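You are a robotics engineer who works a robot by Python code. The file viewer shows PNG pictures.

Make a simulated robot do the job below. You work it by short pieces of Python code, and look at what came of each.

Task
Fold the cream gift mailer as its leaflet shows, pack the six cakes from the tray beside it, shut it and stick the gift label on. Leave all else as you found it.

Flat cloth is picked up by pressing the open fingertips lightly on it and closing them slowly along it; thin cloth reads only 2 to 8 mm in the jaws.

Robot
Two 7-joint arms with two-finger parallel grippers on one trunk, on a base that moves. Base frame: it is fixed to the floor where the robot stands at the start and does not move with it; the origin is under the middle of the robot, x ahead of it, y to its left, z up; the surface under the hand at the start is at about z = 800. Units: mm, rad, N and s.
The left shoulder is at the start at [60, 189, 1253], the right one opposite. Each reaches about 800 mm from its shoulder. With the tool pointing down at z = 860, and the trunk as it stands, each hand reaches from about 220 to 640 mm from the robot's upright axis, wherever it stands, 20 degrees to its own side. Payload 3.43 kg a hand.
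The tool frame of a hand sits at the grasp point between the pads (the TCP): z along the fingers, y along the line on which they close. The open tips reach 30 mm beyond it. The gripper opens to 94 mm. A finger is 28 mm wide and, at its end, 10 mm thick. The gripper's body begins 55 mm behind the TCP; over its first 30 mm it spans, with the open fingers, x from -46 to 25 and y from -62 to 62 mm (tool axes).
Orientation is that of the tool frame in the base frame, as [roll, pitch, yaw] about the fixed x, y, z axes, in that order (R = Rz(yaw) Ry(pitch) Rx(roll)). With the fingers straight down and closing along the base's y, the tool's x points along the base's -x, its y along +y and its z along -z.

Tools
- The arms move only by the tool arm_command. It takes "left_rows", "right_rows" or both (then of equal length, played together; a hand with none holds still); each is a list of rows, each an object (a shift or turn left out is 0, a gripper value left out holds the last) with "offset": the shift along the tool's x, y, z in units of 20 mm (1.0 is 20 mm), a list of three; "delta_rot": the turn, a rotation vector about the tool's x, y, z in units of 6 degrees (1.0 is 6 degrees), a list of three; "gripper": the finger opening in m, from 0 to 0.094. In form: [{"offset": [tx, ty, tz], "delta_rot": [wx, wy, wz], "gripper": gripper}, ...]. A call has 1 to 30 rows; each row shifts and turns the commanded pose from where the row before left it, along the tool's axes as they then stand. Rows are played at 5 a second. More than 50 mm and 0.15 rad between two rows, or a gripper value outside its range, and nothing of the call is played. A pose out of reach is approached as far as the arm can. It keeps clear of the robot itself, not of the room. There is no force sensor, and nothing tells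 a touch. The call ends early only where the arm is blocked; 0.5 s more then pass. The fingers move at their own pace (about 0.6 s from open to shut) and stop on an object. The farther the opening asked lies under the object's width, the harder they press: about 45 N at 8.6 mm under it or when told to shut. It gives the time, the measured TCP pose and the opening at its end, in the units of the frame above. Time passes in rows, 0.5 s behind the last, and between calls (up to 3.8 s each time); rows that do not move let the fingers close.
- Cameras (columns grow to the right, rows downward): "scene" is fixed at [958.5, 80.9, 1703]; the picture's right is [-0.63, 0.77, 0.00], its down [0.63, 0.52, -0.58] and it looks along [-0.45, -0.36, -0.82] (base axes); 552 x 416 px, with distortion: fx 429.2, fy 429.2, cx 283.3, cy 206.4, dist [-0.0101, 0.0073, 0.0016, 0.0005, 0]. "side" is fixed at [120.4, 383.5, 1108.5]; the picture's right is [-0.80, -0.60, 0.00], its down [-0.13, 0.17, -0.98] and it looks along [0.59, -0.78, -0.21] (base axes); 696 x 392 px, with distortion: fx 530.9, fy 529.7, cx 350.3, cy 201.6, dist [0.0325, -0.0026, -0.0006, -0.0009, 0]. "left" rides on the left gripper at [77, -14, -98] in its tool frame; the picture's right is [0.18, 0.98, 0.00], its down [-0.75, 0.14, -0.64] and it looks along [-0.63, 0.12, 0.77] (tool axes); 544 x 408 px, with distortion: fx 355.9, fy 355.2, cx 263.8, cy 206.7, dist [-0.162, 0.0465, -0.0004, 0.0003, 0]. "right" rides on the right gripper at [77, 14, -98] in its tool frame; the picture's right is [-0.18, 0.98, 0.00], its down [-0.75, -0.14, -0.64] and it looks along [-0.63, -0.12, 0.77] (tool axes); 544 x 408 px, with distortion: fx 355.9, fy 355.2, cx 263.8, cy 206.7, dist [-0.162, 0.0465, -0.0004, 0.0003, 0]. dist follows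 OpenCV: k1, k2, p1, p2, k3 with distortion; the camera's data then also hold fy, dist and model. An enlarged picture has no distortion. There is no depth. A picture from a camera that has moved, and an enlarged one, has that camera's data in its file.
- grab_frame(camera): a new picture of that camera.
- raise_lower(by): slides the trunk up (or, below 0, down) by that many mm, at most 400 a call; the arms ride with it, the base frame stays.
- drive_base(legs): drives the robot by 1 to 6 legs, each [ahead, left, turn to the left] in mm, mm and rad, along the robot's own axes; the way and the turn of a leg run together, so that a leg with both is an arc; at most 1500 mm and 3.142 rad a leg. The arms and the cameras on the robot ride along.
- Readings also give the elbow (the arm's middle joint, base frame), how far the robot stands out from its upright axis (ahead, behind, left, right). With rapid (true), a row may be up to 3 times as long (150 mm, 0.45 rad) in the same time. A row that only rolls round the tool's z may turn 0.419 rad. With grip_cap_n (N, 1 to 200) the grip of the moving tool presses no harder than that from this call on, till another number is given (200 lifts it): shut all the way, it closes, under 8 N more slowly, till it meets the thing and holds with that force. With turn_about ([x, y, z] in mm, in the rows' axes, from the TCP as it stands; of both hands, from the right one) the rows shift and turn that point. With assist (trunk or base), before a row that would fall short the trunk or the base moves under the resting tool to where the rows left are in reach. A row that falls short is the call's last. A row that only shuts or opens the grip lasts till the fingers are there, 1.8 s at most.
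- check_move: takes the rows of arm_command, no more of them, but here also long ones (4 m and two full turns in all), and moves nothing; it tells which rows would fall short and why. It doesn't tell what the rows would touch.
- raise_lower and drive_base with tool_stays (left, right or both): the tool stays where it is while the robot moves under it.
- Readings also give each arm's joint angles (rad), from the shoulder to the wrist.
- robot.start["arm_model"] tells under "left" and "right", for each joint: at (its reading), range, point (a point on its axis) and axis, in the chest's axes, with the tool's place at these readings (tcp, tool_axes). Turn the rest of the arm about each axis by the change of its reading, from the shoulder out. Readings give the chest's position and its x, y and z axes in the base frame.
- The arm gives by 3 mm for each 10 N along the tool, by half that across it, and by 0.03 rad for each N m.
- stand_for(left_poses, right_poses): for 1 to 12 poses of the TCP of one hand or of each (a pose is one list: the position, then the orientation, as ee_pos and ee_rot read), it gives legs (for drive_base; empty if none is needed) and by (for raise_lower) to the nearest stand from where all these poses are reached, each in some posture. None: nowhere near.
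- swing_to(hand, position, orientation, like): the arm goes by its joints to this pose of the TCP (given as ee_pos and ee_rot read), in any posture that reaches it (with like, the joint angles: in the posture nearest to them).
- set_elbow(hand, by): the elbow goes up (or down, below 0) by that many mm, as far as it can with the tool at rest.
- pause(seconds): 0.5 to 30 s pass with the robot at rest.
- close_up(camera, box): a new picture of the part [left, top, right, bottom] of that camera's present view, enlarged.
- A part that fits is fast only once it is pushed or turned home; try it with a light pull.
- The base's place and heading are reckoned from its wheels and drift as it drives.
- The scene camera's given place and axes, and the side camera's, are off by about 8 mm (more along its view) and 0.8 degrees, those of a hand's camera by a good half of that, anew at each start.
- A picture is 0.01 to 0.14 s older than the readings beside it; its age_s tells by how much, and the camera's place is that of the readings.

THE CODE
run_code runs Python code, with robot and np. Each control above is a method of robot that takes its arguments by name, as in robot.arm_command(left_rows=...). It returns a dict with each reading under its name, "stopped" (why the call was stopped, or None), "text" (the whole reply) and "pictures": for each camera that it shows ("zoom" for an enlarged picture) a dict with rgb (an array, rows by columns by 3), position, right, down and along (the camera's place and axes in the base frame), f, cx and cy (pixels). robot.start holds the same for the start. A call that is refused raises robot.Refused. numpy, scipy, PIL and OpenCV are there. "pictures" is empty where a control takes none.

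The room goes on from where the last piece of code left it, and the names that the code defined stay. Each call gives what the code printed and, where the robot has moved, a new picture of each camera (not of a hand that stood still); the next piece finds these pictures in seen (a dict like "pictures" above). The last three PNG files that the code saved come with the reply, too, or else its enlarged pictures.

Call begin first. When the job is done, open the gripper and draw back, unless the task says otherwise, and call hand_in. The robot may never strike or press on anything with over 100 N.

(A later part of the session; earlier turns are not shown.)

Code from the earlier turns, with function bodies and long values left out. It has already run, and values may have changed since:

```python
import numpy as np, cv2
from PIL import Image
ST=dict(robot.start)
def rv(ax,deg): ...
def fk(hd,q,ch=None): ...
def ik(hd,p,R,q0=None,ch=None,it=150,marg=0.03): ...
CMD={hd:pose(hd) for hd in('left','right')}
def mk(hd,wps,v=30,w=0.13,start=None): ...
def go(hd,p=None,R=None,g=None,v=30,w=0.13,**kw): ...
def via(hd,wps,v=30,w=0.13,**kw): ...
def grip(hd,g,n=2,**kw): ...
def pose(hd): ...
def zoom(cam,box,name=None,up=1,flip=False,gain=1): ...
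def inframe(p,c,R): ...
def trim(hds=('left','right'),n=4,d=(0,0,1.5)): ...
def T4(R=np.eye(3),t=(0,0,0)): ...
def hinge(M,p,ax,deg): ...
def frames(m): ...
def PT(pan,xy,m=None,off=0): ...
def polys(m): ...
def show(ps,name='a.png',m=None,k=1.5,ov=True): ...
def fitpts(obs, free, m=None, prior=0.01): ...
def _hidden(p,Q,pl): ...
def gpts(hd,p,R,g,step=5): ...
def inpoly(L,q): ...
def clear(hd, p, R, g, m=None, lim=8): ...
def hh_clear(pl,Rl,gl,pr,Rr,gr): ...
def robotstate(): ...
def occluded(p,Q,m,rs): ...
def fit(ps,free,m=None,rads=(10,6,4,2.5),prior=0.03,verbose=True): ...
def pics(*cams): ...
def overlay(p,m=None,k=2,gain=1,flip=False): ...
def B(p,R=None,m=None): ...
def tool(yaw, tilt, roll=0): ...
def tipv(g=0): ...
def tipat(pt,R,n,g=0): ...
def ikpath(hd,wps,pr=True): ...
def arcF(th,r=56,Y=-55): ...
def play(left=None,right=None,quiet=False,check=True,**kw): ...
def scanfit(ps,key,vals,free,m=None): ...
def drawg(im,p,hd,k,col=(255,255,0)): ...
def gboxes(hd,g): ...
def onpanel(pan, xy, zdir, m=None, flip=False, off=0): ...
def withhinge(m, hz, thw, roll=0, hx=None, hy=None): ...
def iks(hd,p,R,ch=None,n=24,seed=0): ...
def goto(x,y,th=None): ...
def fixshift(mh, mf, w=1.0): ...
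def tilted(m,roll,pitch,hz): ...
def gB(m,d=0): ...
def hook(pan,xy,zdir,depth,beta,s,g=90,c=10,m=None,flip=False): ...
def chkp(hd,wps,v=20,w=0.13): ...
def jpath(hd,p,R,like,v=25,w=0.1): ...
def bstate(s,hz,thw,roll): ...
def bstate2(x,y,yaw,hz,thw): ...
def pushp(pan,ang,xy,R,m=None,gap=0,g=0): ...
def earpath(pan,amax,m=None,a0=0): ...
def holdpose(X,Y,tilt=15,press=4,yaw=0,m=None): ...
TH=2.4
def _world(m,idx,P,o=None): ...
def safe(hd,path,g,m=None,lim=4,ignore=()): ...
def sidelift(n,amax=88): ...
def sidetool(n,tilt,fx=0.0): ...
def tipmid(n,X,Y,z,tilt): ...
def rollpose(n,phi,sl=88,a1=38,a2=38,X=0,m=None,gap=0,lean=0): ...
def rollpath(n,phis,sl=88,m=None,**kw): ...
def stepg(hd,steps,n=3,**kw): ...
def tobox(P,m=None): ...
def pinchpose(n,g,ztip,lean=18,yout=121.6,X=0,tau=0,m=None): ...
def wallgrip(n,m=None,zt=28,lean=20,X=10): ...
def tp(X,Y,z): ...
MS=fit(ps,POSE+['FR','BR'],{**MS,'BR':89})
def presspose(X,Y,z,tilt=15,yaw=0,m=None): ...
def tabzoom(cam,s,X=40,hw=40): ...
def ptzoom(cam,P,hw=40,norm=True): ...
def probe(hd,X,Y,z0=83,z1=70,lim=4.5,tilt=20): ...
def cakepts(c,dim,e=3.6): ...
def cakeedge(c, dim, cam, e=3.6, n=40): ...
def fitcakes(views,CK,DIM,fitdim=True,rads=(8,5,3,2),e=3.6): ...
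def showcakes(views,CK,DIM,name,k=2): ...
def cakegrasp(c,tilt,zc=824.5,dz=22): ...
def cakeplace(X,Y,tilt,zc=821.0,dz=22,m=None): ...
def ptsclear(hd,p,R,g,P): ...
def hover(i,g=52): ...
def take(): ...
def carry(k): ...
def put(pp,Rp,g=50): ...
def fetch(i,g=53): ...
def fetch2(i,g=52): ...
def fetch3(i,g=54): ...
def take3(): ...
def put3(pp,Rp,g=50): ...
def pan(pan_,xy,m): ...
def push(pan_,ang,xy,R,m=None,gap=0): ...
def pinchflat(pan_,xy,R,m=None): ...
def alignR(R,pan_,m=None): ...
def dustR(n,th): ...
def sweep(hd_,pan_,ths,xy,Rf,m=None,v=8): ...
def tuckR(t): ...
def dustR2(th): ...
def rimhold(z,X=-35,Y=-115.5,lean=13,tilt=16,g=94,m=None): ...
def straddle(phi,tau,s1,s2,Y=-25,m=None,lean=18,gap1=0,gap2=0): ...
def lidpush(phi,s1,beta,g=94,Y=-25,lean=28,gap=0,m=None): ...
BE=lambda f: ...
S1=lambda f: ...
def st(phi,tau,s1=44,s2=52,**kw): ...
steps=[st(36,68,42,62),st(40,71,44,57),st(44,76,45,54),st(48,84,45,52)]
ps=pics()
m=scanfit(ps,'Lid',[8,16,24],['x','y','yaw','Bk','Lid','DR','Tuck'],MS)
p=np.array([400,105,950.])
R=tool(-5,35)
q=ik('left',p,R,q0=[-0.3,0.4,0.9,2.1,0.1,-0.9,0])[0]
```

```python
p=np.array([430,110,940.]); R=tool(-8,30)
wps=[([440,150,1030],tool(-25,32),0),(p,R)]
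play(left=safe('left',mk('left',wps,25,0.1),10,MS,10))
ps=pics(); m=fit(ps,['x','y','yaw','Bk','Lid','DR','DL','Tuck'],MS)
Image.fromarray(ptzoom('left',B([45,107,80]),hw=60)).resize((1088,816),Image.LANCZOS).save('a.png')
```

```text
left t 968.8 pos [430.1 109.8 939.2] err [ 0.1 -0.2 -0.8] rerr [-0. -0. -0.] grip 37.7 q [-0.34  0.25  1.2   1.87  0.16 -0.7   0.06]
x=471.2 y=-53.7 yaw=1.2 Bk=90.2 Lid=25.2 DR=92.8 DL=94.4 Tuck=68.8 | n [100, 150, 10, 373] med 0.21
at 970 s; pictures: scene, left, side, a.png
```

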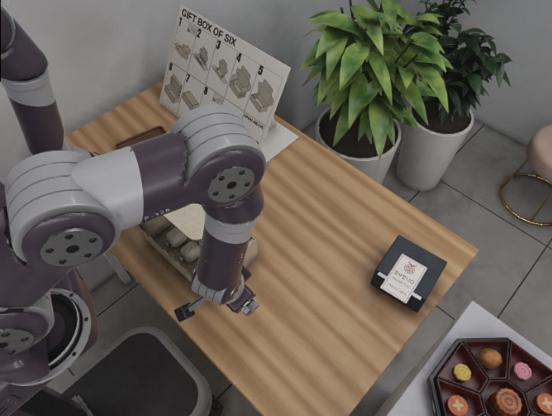

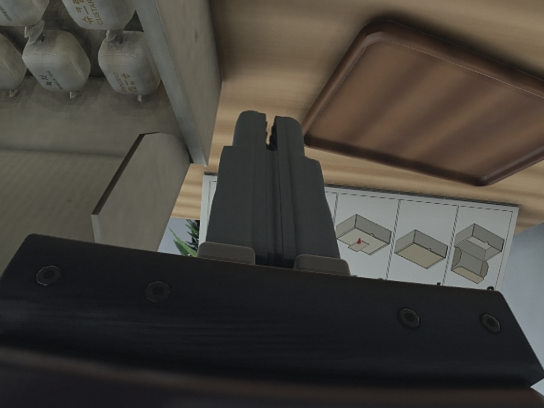

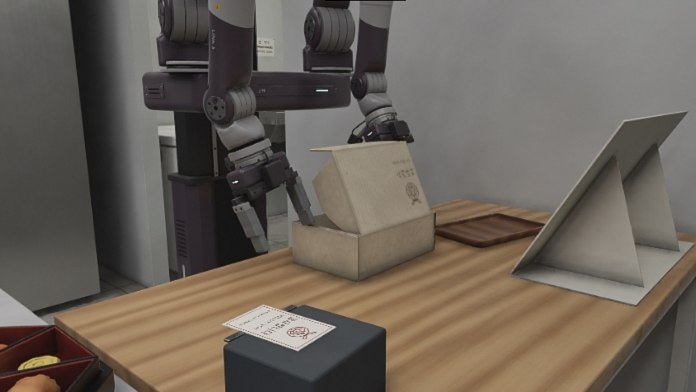

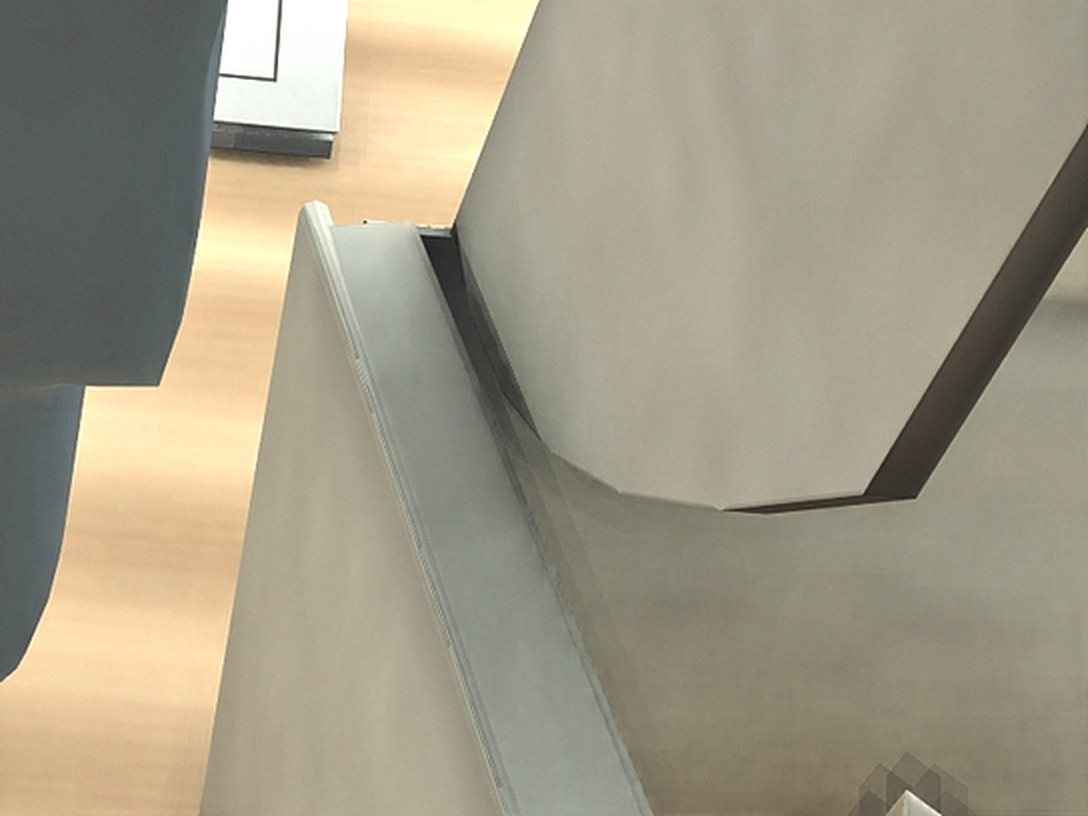

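```python
MS.update(m)
A=ptzoom('side',B([45,-107,80]),hw=45); Image.fromarray(A).resize((1044,588),Image.LANCZOS).save('b.png')
Image.fromarray(ptzoom('right',B([65,-107,80]),hw=45)).save('c.png')
p,R=CMD['right']; go('right',p+[0,-8,30],R,v=10,quiet=True)
go('right',[430,-217,945],tool(8,30),g=0); grip('right',0,2,quiet=True)
ps=pics(); m=fit(ps,['x','y','yaw','Bk','Lid','DR','DL','Tuck','SR','SL'],MS)
Image.fromarray(ptzoom('right',B([45,-107,80]),hw=60)).resize((1088,816),Image.LANCZOS).save('a.png')
```

```text
right t 972.8 pos [ 431.1 -215.4  944.8] err [ 1.1  1.6 -0.2] rerr [-0.2 -0.1 -0.1] grip 60.1 q [ 0.22  0.58  0.74  2.19 -0.23 -0.88 -0.17]
x=472.3 y=-53.8 yaw=1.5 Bk=91.2 Lid=24.2 DR=92.7 DL=93.5 Tuck=68.7 SR=96.0 SL=91.0 | n [168, 129, 110, 420] med 0.22
at 974 s; pictures: scene, right, side, b.png, c.png, a.png
```

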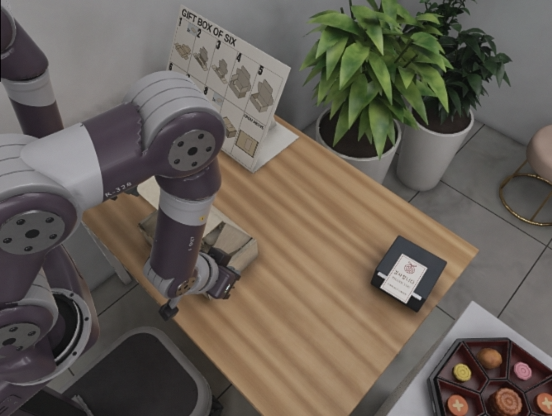

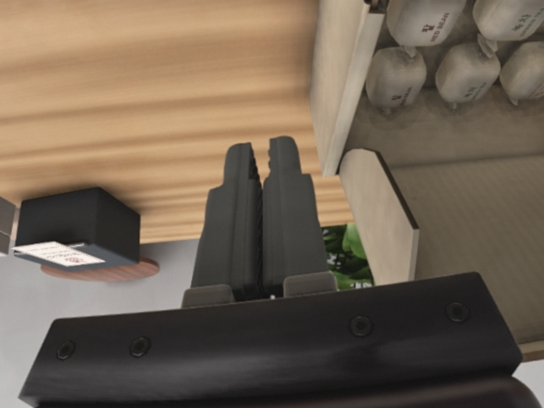

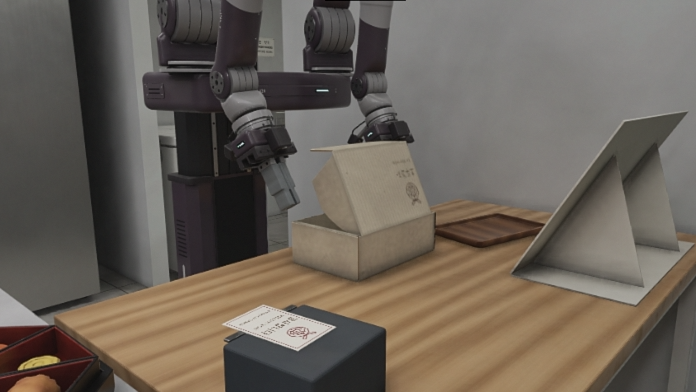

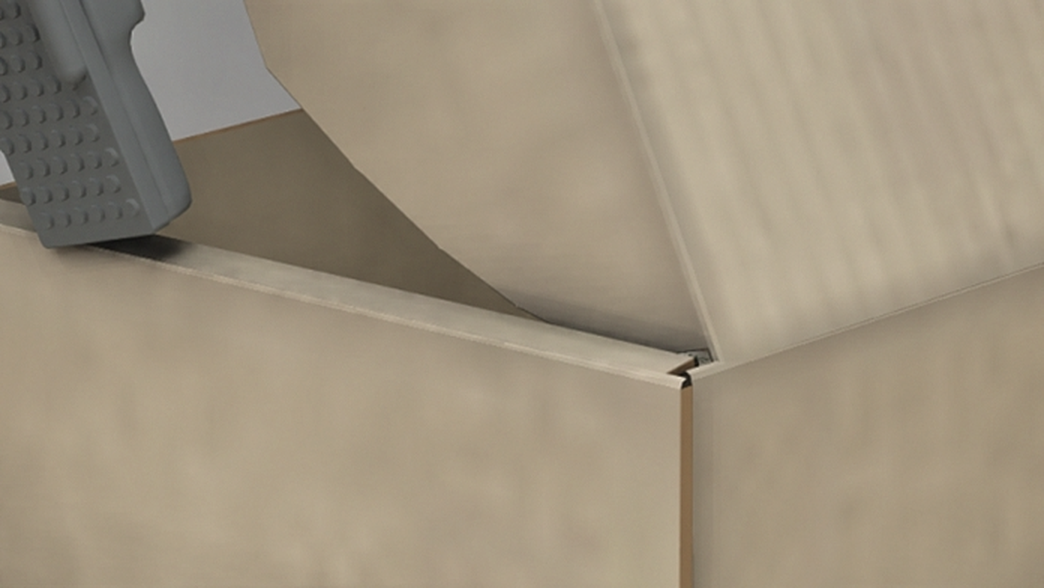

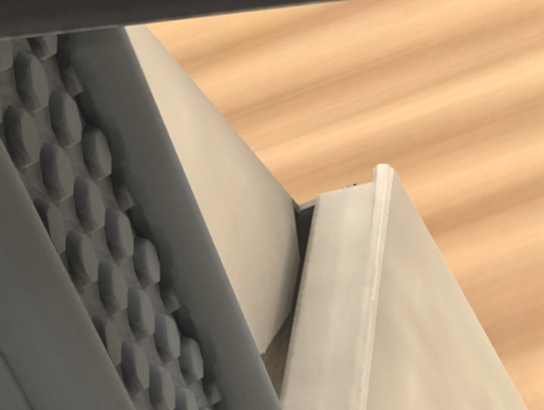

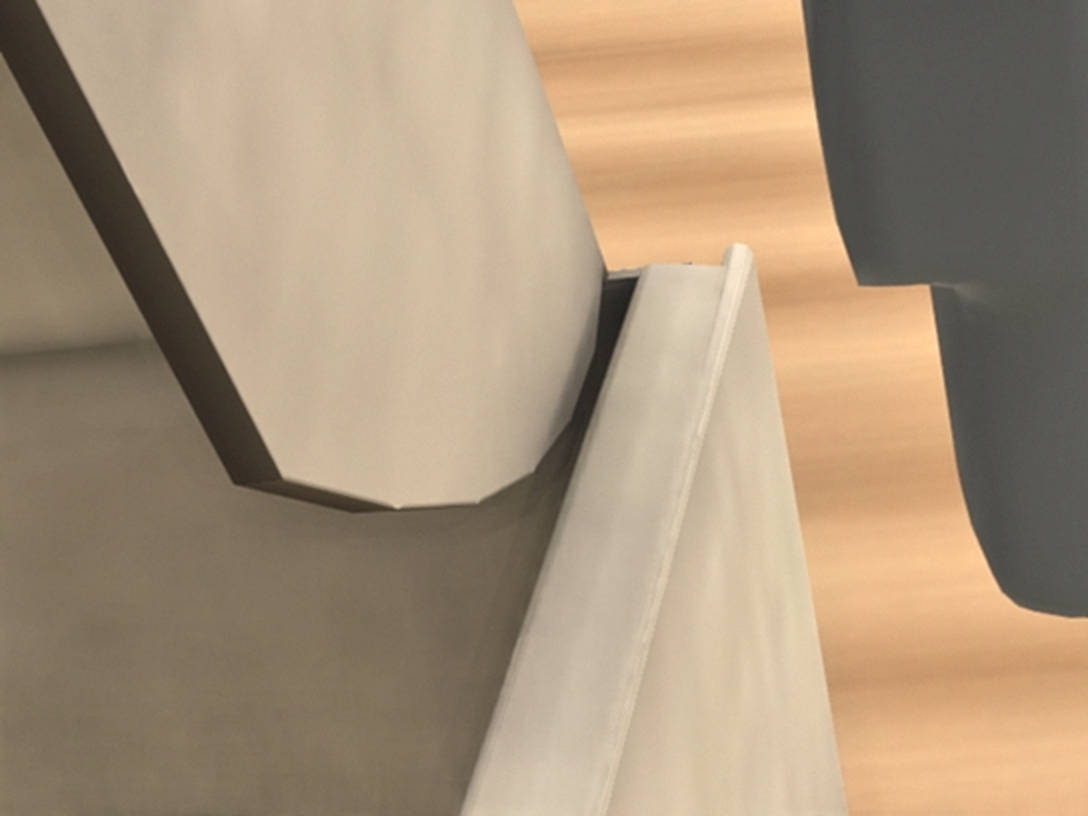

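```python
play(left=mk('left',[([400,70,930],tool(0,30))]),right=mk('right',[([400,-177,930],tool(0,30))]))
ps=pics(); m=fit(ps,['x','y','yaw','F','Bk','Lid','DR','DL','Tuck','SR','SL'],MS)
Image.fromarray(np.hstack([overlay(ps[0],m,k=1.6,gain=1.5)[::-1,::-1],overlay(ps[1],m,k=1.6)[::-1,::-1]])).save('a.png')
A=ptzoom('left',B([-74,112,70]),50); C=ptzoom('right',B([-74,-112,70]),50)
Image.fromarray(np.hstack([A[:400],C[:400,::-1]])).save('b.png')
```

```text
left t 975.4 pos [400.3  68.9 929.4] err [ 0.3 -1.1 -0.6] rerr [ 0.1 -0.  -0.2] grip 0.3 q [-0.67  0.3   1.19  1.85  0.52 -0.7   0.19]
right t 975.4 pos [ 399.7 -175.8  928.5] err [-0.3  1.2 -1.5] rerr [-0.  -0.  -0.1] grip 0.2 q [-0.09  0.63  0.85  2.19  0.05 -1.05  0.05]
x=471.8 y=-51.6 yaw=1.9 F=90.3 Bk=91.6 Lid=24.1 DR=91.8 DL=94.4(±33) Tuck=68.2 SR=90.7 SL=92.2 | n [136, 120, 230, 417] med 0.2
at 975 s; pictures: scene, right, left, side, a.png, b.png
```

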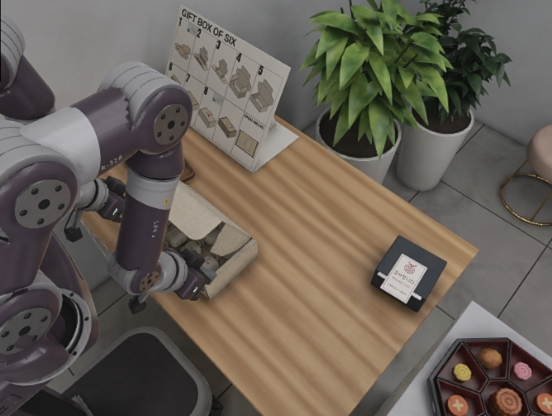

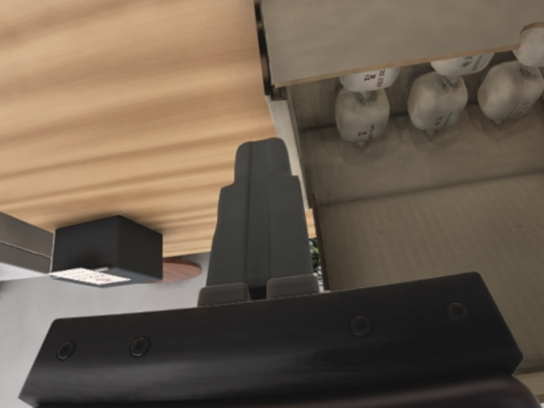

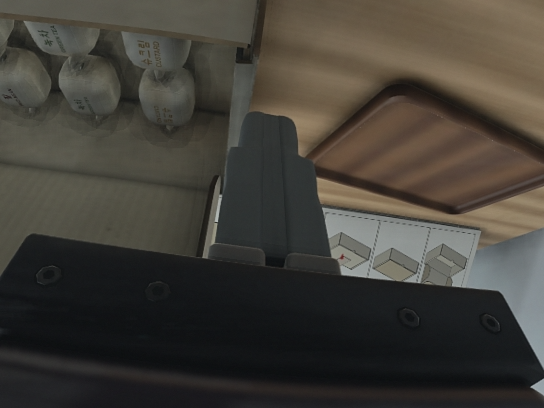

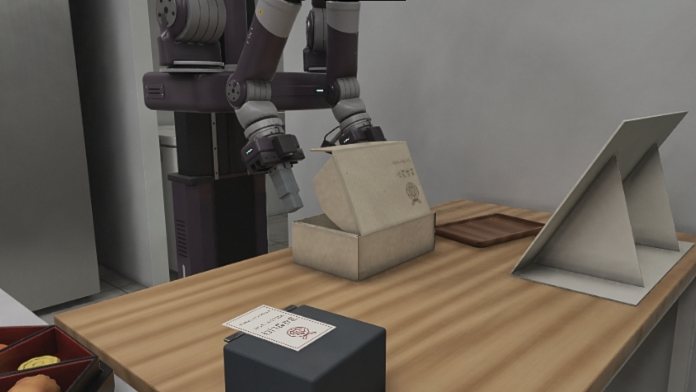

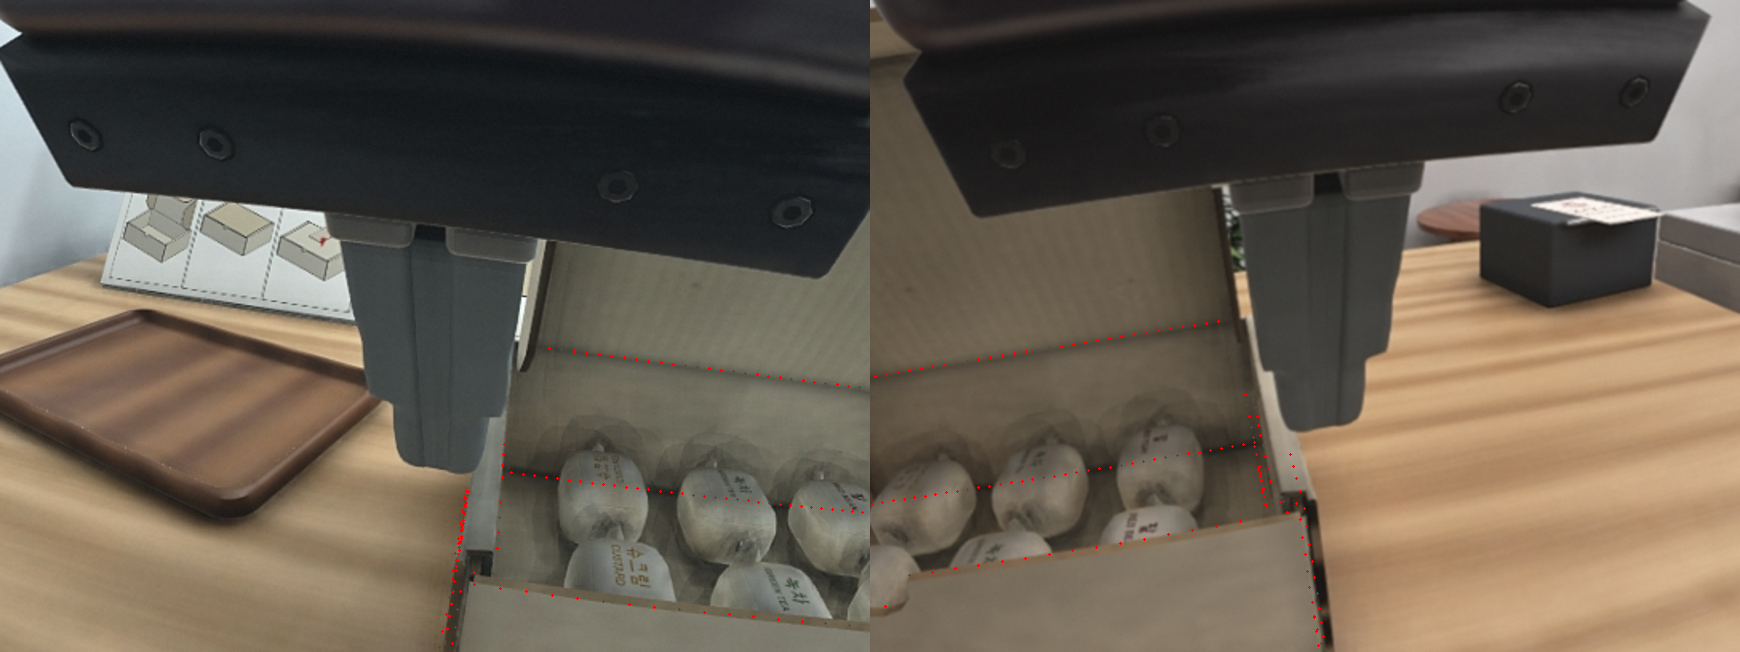

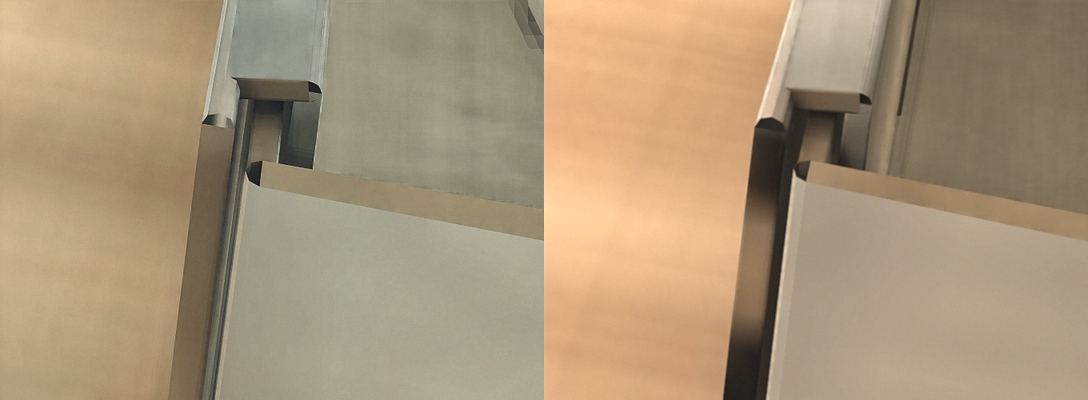

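```python
MS.update(m); MS.update(SR=90,SL=90,DL=94)
play(left=mk('left',[([430,160,1000],tool(-20,32))]),right=mk('right',[([400,-280,960],tool(30,28),94)]),grip_cap_n=200,quiet=True)
pr=np.array([402,-245,915.]); Rr=tool(88,25)
q=ik('right',pr,Rr,q0=[0.6,0.9,0.2,1.9,-1.7,-0.7,0.2]); print(q[0].round(2))
play(right=safe('right',jpath('right',pr,Rr,q[0]),94,MS,15))
f0=MS['Lid']+MS['Bk']-90
p0,R0,g0=st(f0,MS['Tuck'],44,52,gap1=0,gap2=0); print(f0,p0,g0)
wps=[([490,100,1100],tool(-60,30),94),(p0-R0[:,2]*75,R0),(p0-R0[:,2]*15,R0)]
play(left=safe('left',mk('left',wps,22,0.1),94,MS,5))
ps=pics(); m=fit(ps,['x','y','yaw','Bk','Lid','DR','Tuck'],MS); MS.update(m); show(ps[:2],'a.png',m,k=1.5)
```

```text
[ 0.51  0.87  0.36  2.01 -1.84 -0.4  -0.23]
right t 979.2 pos [ 402.4 -245.2  915. ] err [ 0.4 -0.2 -0. ] rerr [ 0.1  0.2 -0.1] grip 93.8 q [ 0.51  0.9   0.3   2.06 -1.81 -0.4  -0.26]
25.662089821534295 [ 482.666  -61.65  1017.828] 81.91340254888512
left t 983.7 pos [ 487.2  -54.8 1031.5] err [-1.2 -0.4  1.9] rerr [-0.  -0.4 -0.1] grip 94.1 q [-0.33  0.92  0.    1.7  -2.34 -0.94  1.42]
x=472.5 y=-55.0 yaw=1.1 Bk=90.7 Lid=25.6 DR=95.7 Tuck=67.0 | n [82, 261, 26, 359] med 0.23
at 984 s; pictures: scene, right, left, side, a.png
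```

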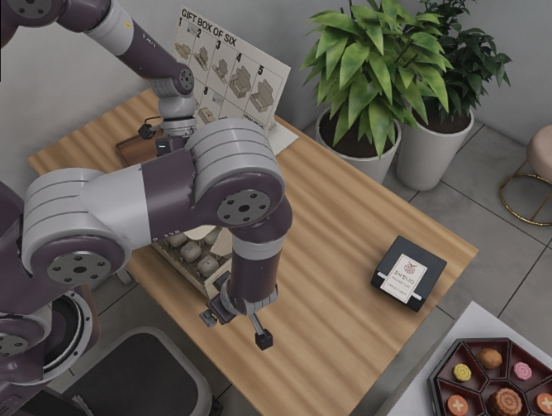

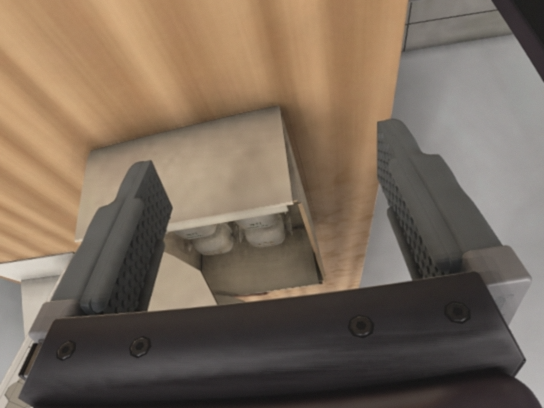

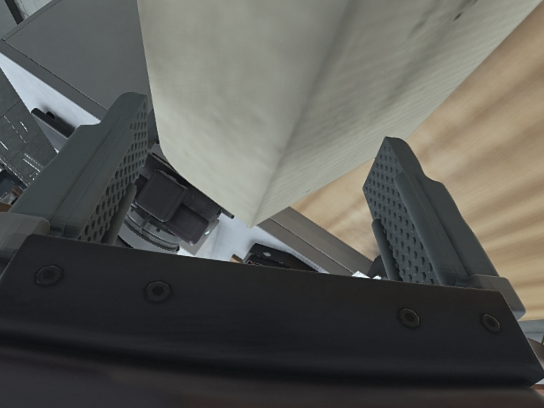

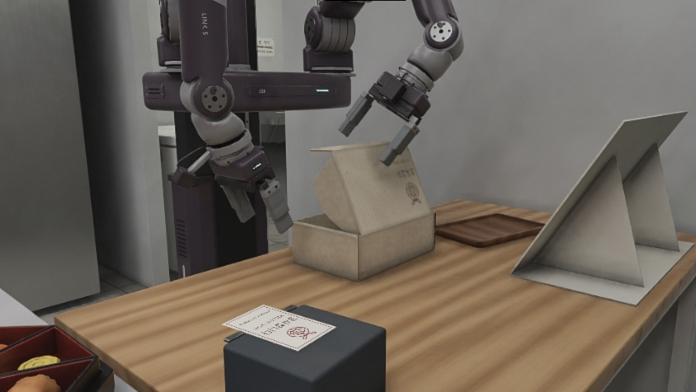

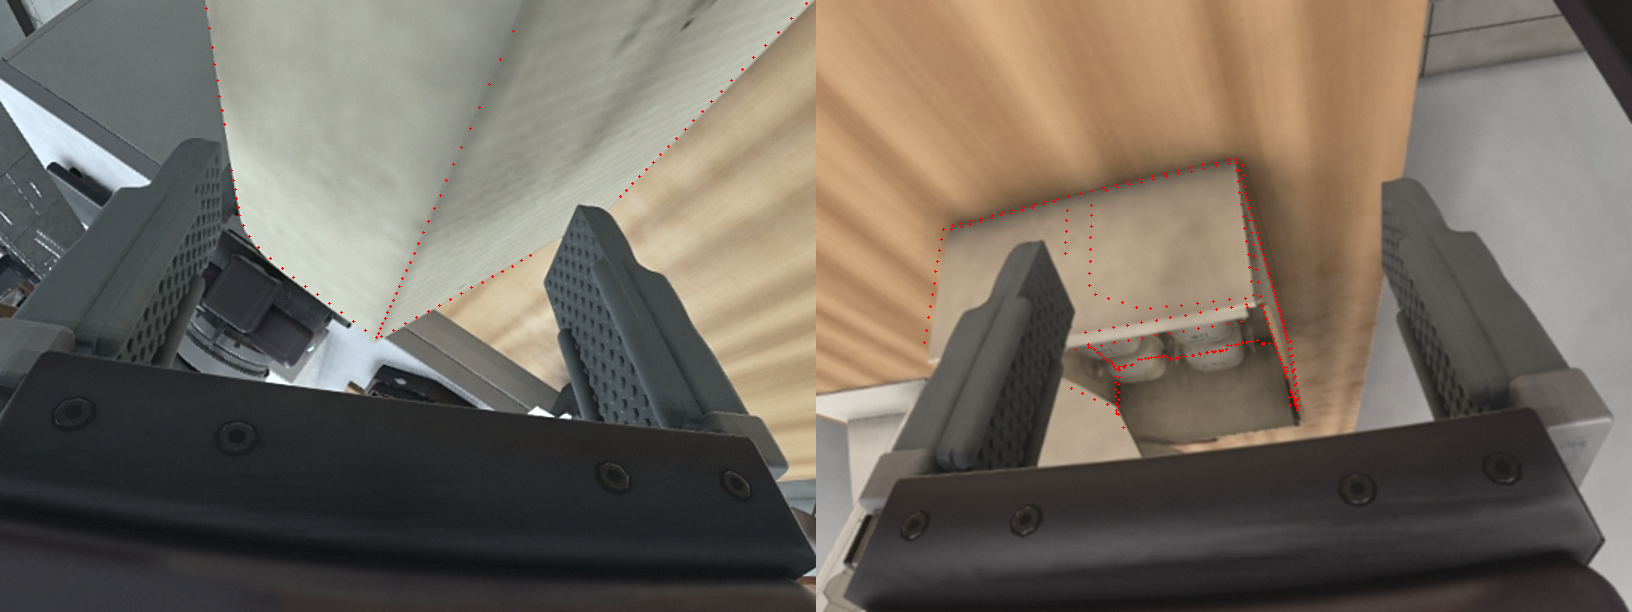

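```python
go('right',[402,-245,935],tool(88,31),quiet=True)
MS.update(y=-53.5,Tuck=68)
def st(phi,tau,s1=44,s2=52,**kw):
    kw.setdefault('lean',28); kw.setdefault('gap1',-1.5); kw.setdefault('gap2',-1)
    return straddle(phi,tau,s1,s2,**kw)[:3]
p,R,g=st(27,68); go('left',p,R,v=5,quiet=True); grip('left',g,3)
stepg('left',[st(31,68),st(35,68),st(39,69),st(43,75),st(46,81)],n=3)
ps=pics('left','right','side',('side',[270,150,450,290])); m=fit(ps,['x','y','yaw','Bk','Lid','DR','Tuck'],dict(MS,Lid=44,Tuck=80),rads=(14,8,5,2.5)); show(ps[3:],'a.png',m,k=1.5)
```

```text
left t 986.4 pos [ 479.8  -63.3 1016.2] err [-0.8  0.5  0.7] rerr [ 0.   0.1 -0.4] grip 80.7 q [-0.35  0.95  0.02  1.7  -2.31 -0.9   1.39]
left t 989.8 pos [438.  -63.8 981.3] err [0.6 0.8 0.4] rerr [-0.  -0.2 -0.1] grip 77.2 q [-0.5   0.6   0.48  1.91 -1.31 -0.43  0.29]
x=473.5 y=-52.1 yaw=1.1 Bk=92.6 Lid=43.6 DR=92.9 Tuck=82.4 | n [59, 296, 357, 347] med 0.34
at 990 s; pictures: scene, right, left, side, a.png
```

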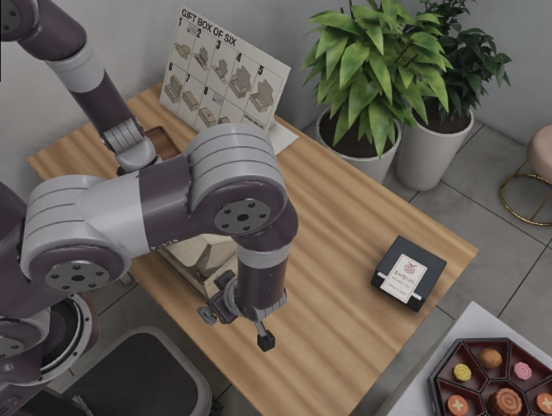

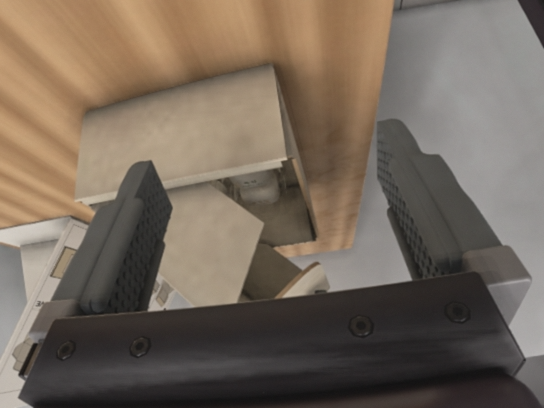

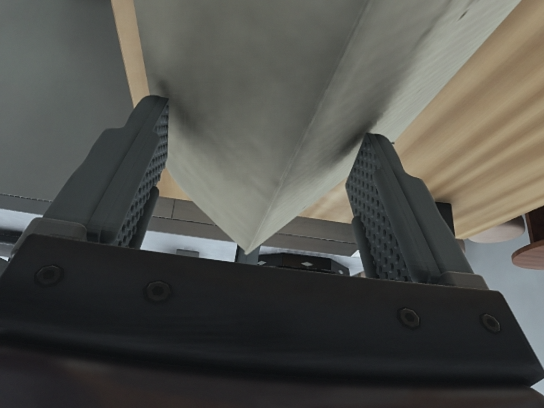

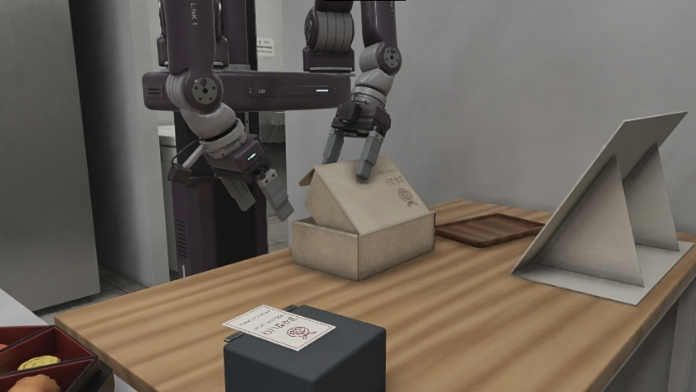

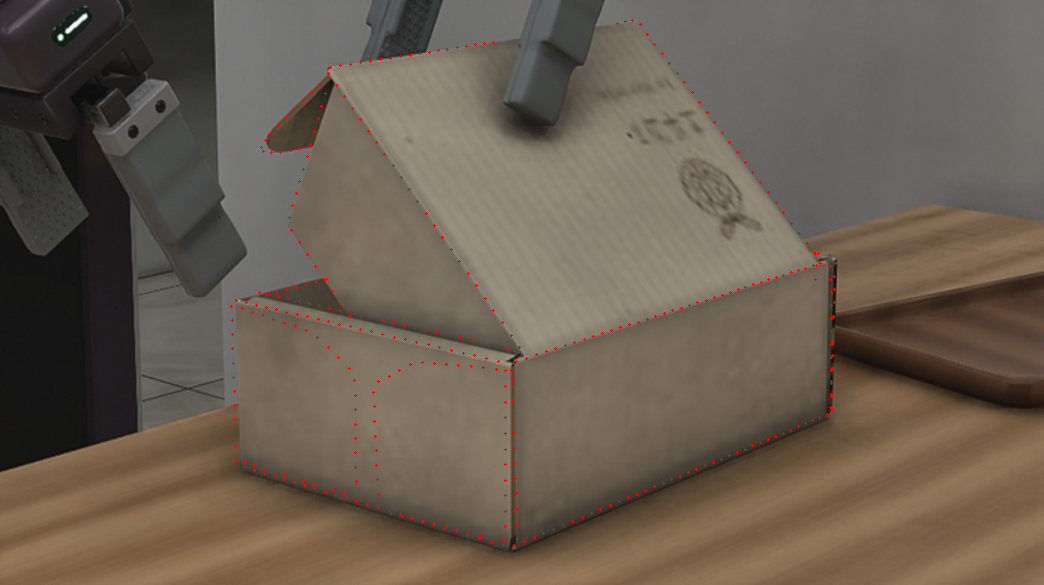

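```python
MS.update(x=473.3,y=-53,yaw=1.1,Bk=92,Lid=44.2,Tuck=82)
steps=[st(49,87),st(52,93),st(54.5,99),st(57,105)]; print([round(s[2],1) for s in steps])
stepg('left',steps,n=4)
ps=pics('left','right','side',('side',[270,150,450,290])); m=fit(ps,['x','y','yaw','Bk','Lid','DR','Tuck'],dict(MS,Lid=55,Tuck=104),rads=(14,8,5,2.5)); show(ps[3:],'a.png',m,k=1.5)
print(tobox(pan('Tuck',(366,0),m)[0],m))
Image.fromarray(ptzoom('right',B([-72,-100,85],m=m),hw=80)).resize((1088,816),Image.LANCZOS).save('b.png')
```

```text
[np.float64(71.1), np.float64(67.7), np.float64(64.1), np.float64(60.3)]
left t 993.4 pos [419.4 -63.5 950.7] err [-0.6  1.   1.2] rerr [-0.2  0.  -0.3] grip 60.3 q [-0.68  0.36  1.09  1.72 -0.18 -0.68 -0.8 ]
x=482.1 y=-51.6 yaw=2.1 Bk=93.0 Lid=57.2 DR=93.4 Tuck=96.4 | n [88, 254, 345, 334] med 0.32
[-81.871   0.     85.162]
at 993 s; pictures: scene, left, side, a.png, b.png
```

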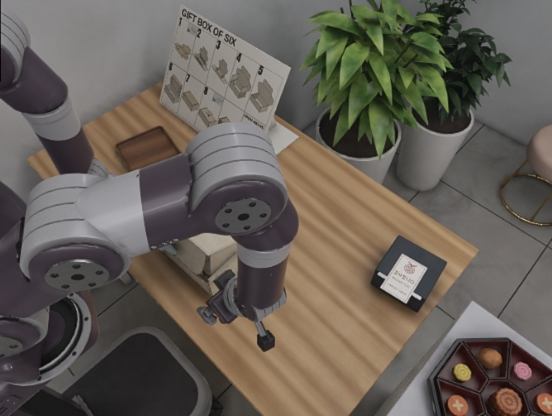

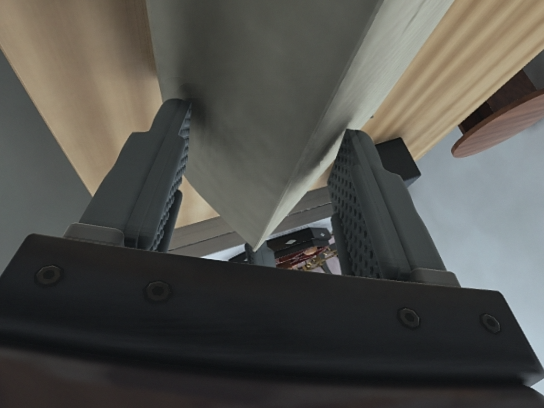

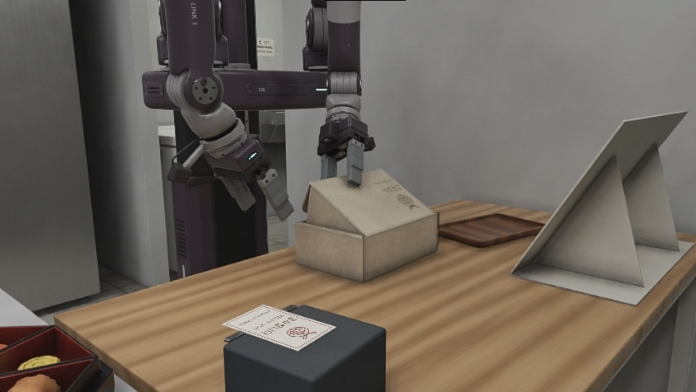

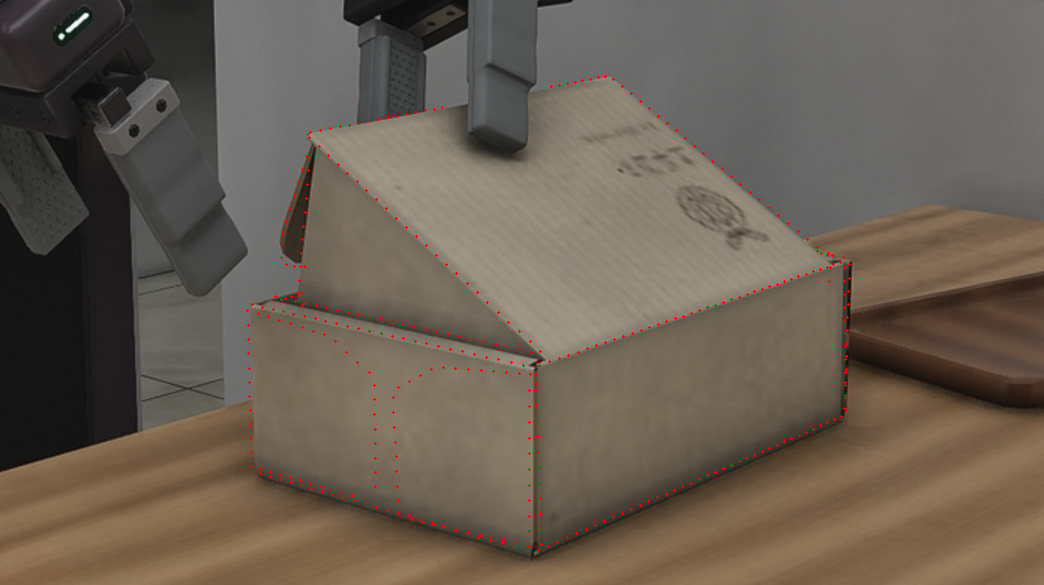

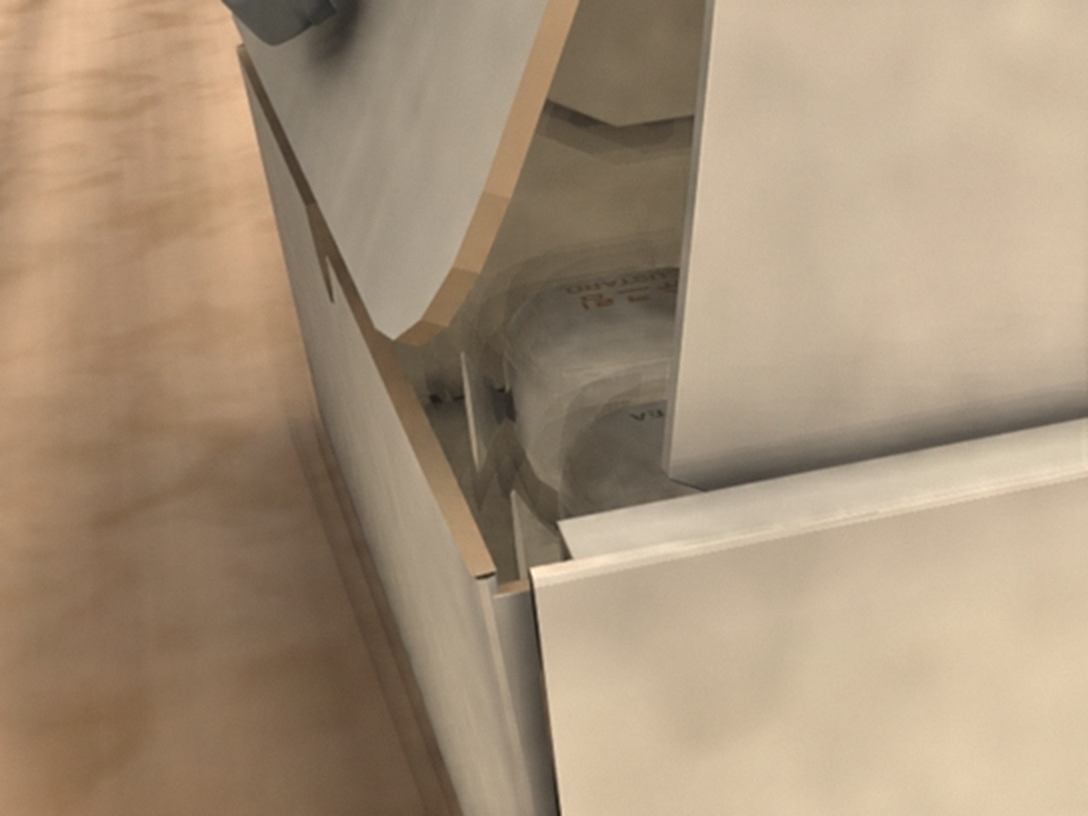

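```python
MS.update(m)
def contacts(m):
    p,R=pose('left'); g=ST['left_gripper_width']; F_=frames(m); out=[]
    for k,s in(('Lid',1),('Tuck',-1)):
        P=p+R@[12.5,s*g/2,31]; L=np.linalg.inv(F_[k])@np.r_[P,1]; out.append((round(abs(L[0]-297.3),1),round(L[1],1),round(-L[2]-TH,1)))
    return out
print(contacts(MS))
def backstop(gap,Y=-25,z=45):
    R=rv([0,1,0],16)@tool(90+MS['yaw'],32)
    return push('Bk',MS['Bk'],(76.5+z,Y),R,gap=gap)[:2]
p,R=backstop(0); print(p.round(0),R[:,2].round(2),clear('right',p,R,0,MS,15),hh_clear(*CMD['left'],60,p,R,0))
q=ik('right',p,R,q0=[0.36,1.2,-0.08,1.64,-2.22,-0.98,0.44]); print(q[0].round(2),q[1:],fk('right',q[0])[2].round(0))
p1,R1=backstop(15)
wps=[([470,-290,960],tool(90,32),0),([p1[0]+5,-230,940],R1),(p1,R1)]
path=safe('right',mk('right',wps,22,0.1),20,MS,3); print(chkp('right',wps))
```

```text
[(np.float64(36.1), np.float64(-14.1), np.float64(1.1)), (np.float64(45.7), np.float64(-12.9), np.float64(1.2))]
[578. -80. 872.] [-0.25  0.53 -0.81] {'tip+:Bk': 0.6, 'tip-:Bk': 9.9, 'fin+:Bk': 4.3, 'tip+:Lid': 11.3, 'fin+:Lid': 7.0} (80.3, np.str_('tip+'), 'body')
[-0.01  1.52 -0.15  1.27 -2.43 -0.94  1.06] (np.float64(0.003437848147207015), np.float64(0.00040572261744573453)) [[ 148. -189. 1153.]
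 [ 148. -189. 1253.]
 [ 306. -189. 1260.]
 [ 469. -189. 1258.]
 [ 541. -189. 1199.]
 [ 630. -189. 1038.]
 [ 612. -152.  982.]]
every row is in reach
at 993 s; pictures: scene, side
```

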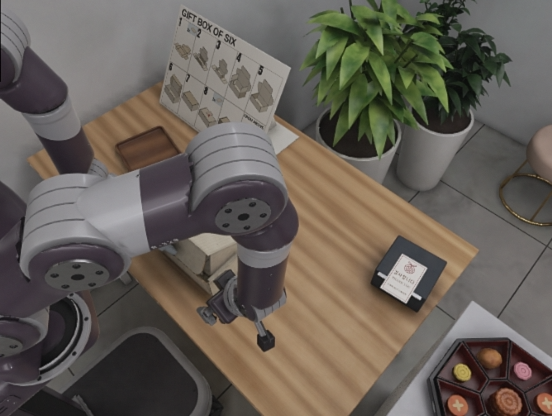

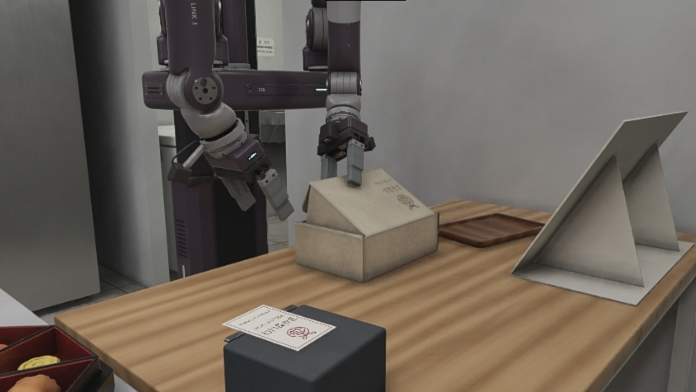

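```python
p1,R1=backstop(15,Y=-18)
wps=[([470,-290,960],tool(90,32),0),([p1[0]+5,-230,940],R1),(p1,R1)]
play(right=safe('right',mk('right',wps,22,0.1),20,MS,3),quiet=True)
go('right',*backstop(-1.5,Y=-18),v=4)
ps=pics('left','right','scene','side',('side',[270,150,450,290])); m=fit(ps,['x','y','yaw','Bk','Lid','DR','Tuck'],MS); show(ps[4:],'a.png',m,k=1.5)
print(contacts(m),tobox(pan('Tuck',(366,0),m)[0],m))
```

```text
right t 999.1 pos [578.3 -73.5 873.5] err [ 1.8 -0.1  1.2] rerr [ 0.1 -0.2 -0.1] grip 0.1 q [-0.02  1.46 -0.06  1.24 -2.41 -0.93  1.06]
x=483.8 y=-50.0 yaw=2.1 Bk=93.0 Lid=58.0 DR=92.0 Tuck=94.3 | n [82, 46, 264, 243, 238] med 0.27
[(np.float64(36.2), np.float64(-15.1), np.float64(0.2)), (np.float64(45.9), np.float64(-13.9), np.float64(0.1))] [-84.28    0.     84.143]
at 999 s; pictures: scene, right, side, a.png
```

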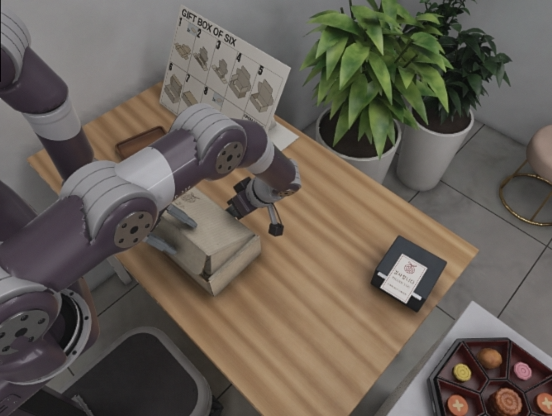

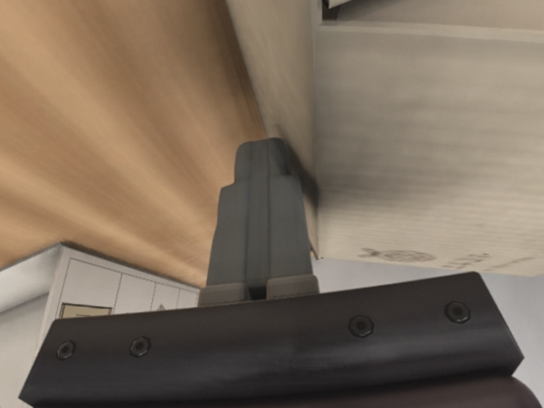

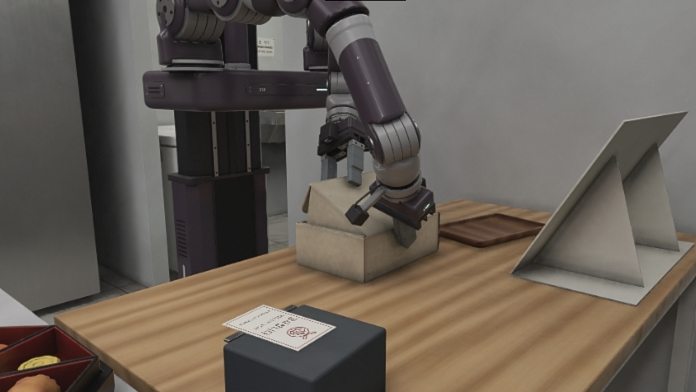

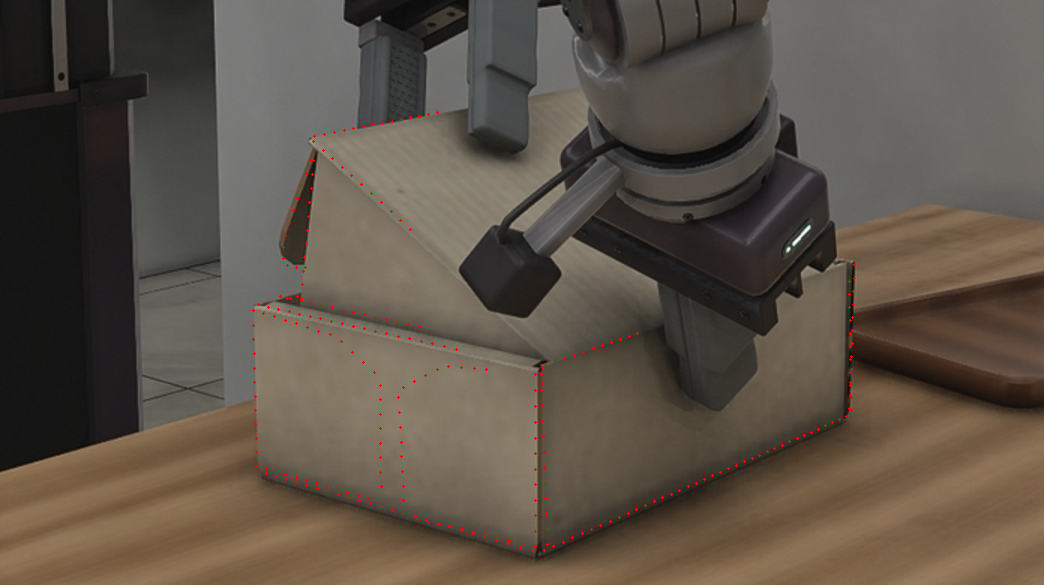

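```python
MS.update(m); MS.update(y=-51)
kw=dict(s1=36,s2=46,gap1=-0.5,gap2=-1,Y=-26)
print(CMD['left'][0], st(61,94.3,**kw)[0], st(61,94.3,**kw)[2])
steps=[st(59.5,99,**kw),st(58.5,105,**kw),st(58.5,111,**kw)]; print([round(s[2],1) for s in steps])
stepg('left',steps,n=4)
ps=pics('left','right','scene','side',('side',[270,150,450,290])); m=fit(ps,['x','y','yaw','Bk','Lid','DR','Tuck'],dict(MS,Lid=55.5,Tuck=108)); show(ps[4:],'a.png',m,k=1.5)
print(contacts(m),tobox(pan('Tuck',(366,0),m)[0],m))
Image.fromarray(ptzoom('scene',B([-72,-60,85],m=m),hw=45)).resize((1088,816),Image.LANCZOS).save('b.png')
```

```text
[419.971 -64.472 949.534] [419.977 -64.78  948.208] 58.40176819775676
[np.float64(56.1), np.float64(52.9), np.float64(49.7)]
left t 1001.8 pos [422.7 -63.2 949. ] err [-1.3  1.4  0.3] rerr [-0.  -0.1 -0.2] grip 49.4 q [-0.76  0.38  1.16  1.7   0.04 -0.85 -0.96]
x=483.5 y=-49.9 yaw=2.1 Bk=93.2 Lid=56.4 DR=92.3 Tuck=110.9 | n [107, 49, 281, 243, 235] med 0.28
[(np.float64(35.1), np.float64(-14.8), np.float64(1.5)), (np.float64(42.7), np.float64(-14.7), np.float64(-0.7))] [-65.415   0.     81.706]
at 1002 s; pictures: scene, left, side, a.png, b.png
```

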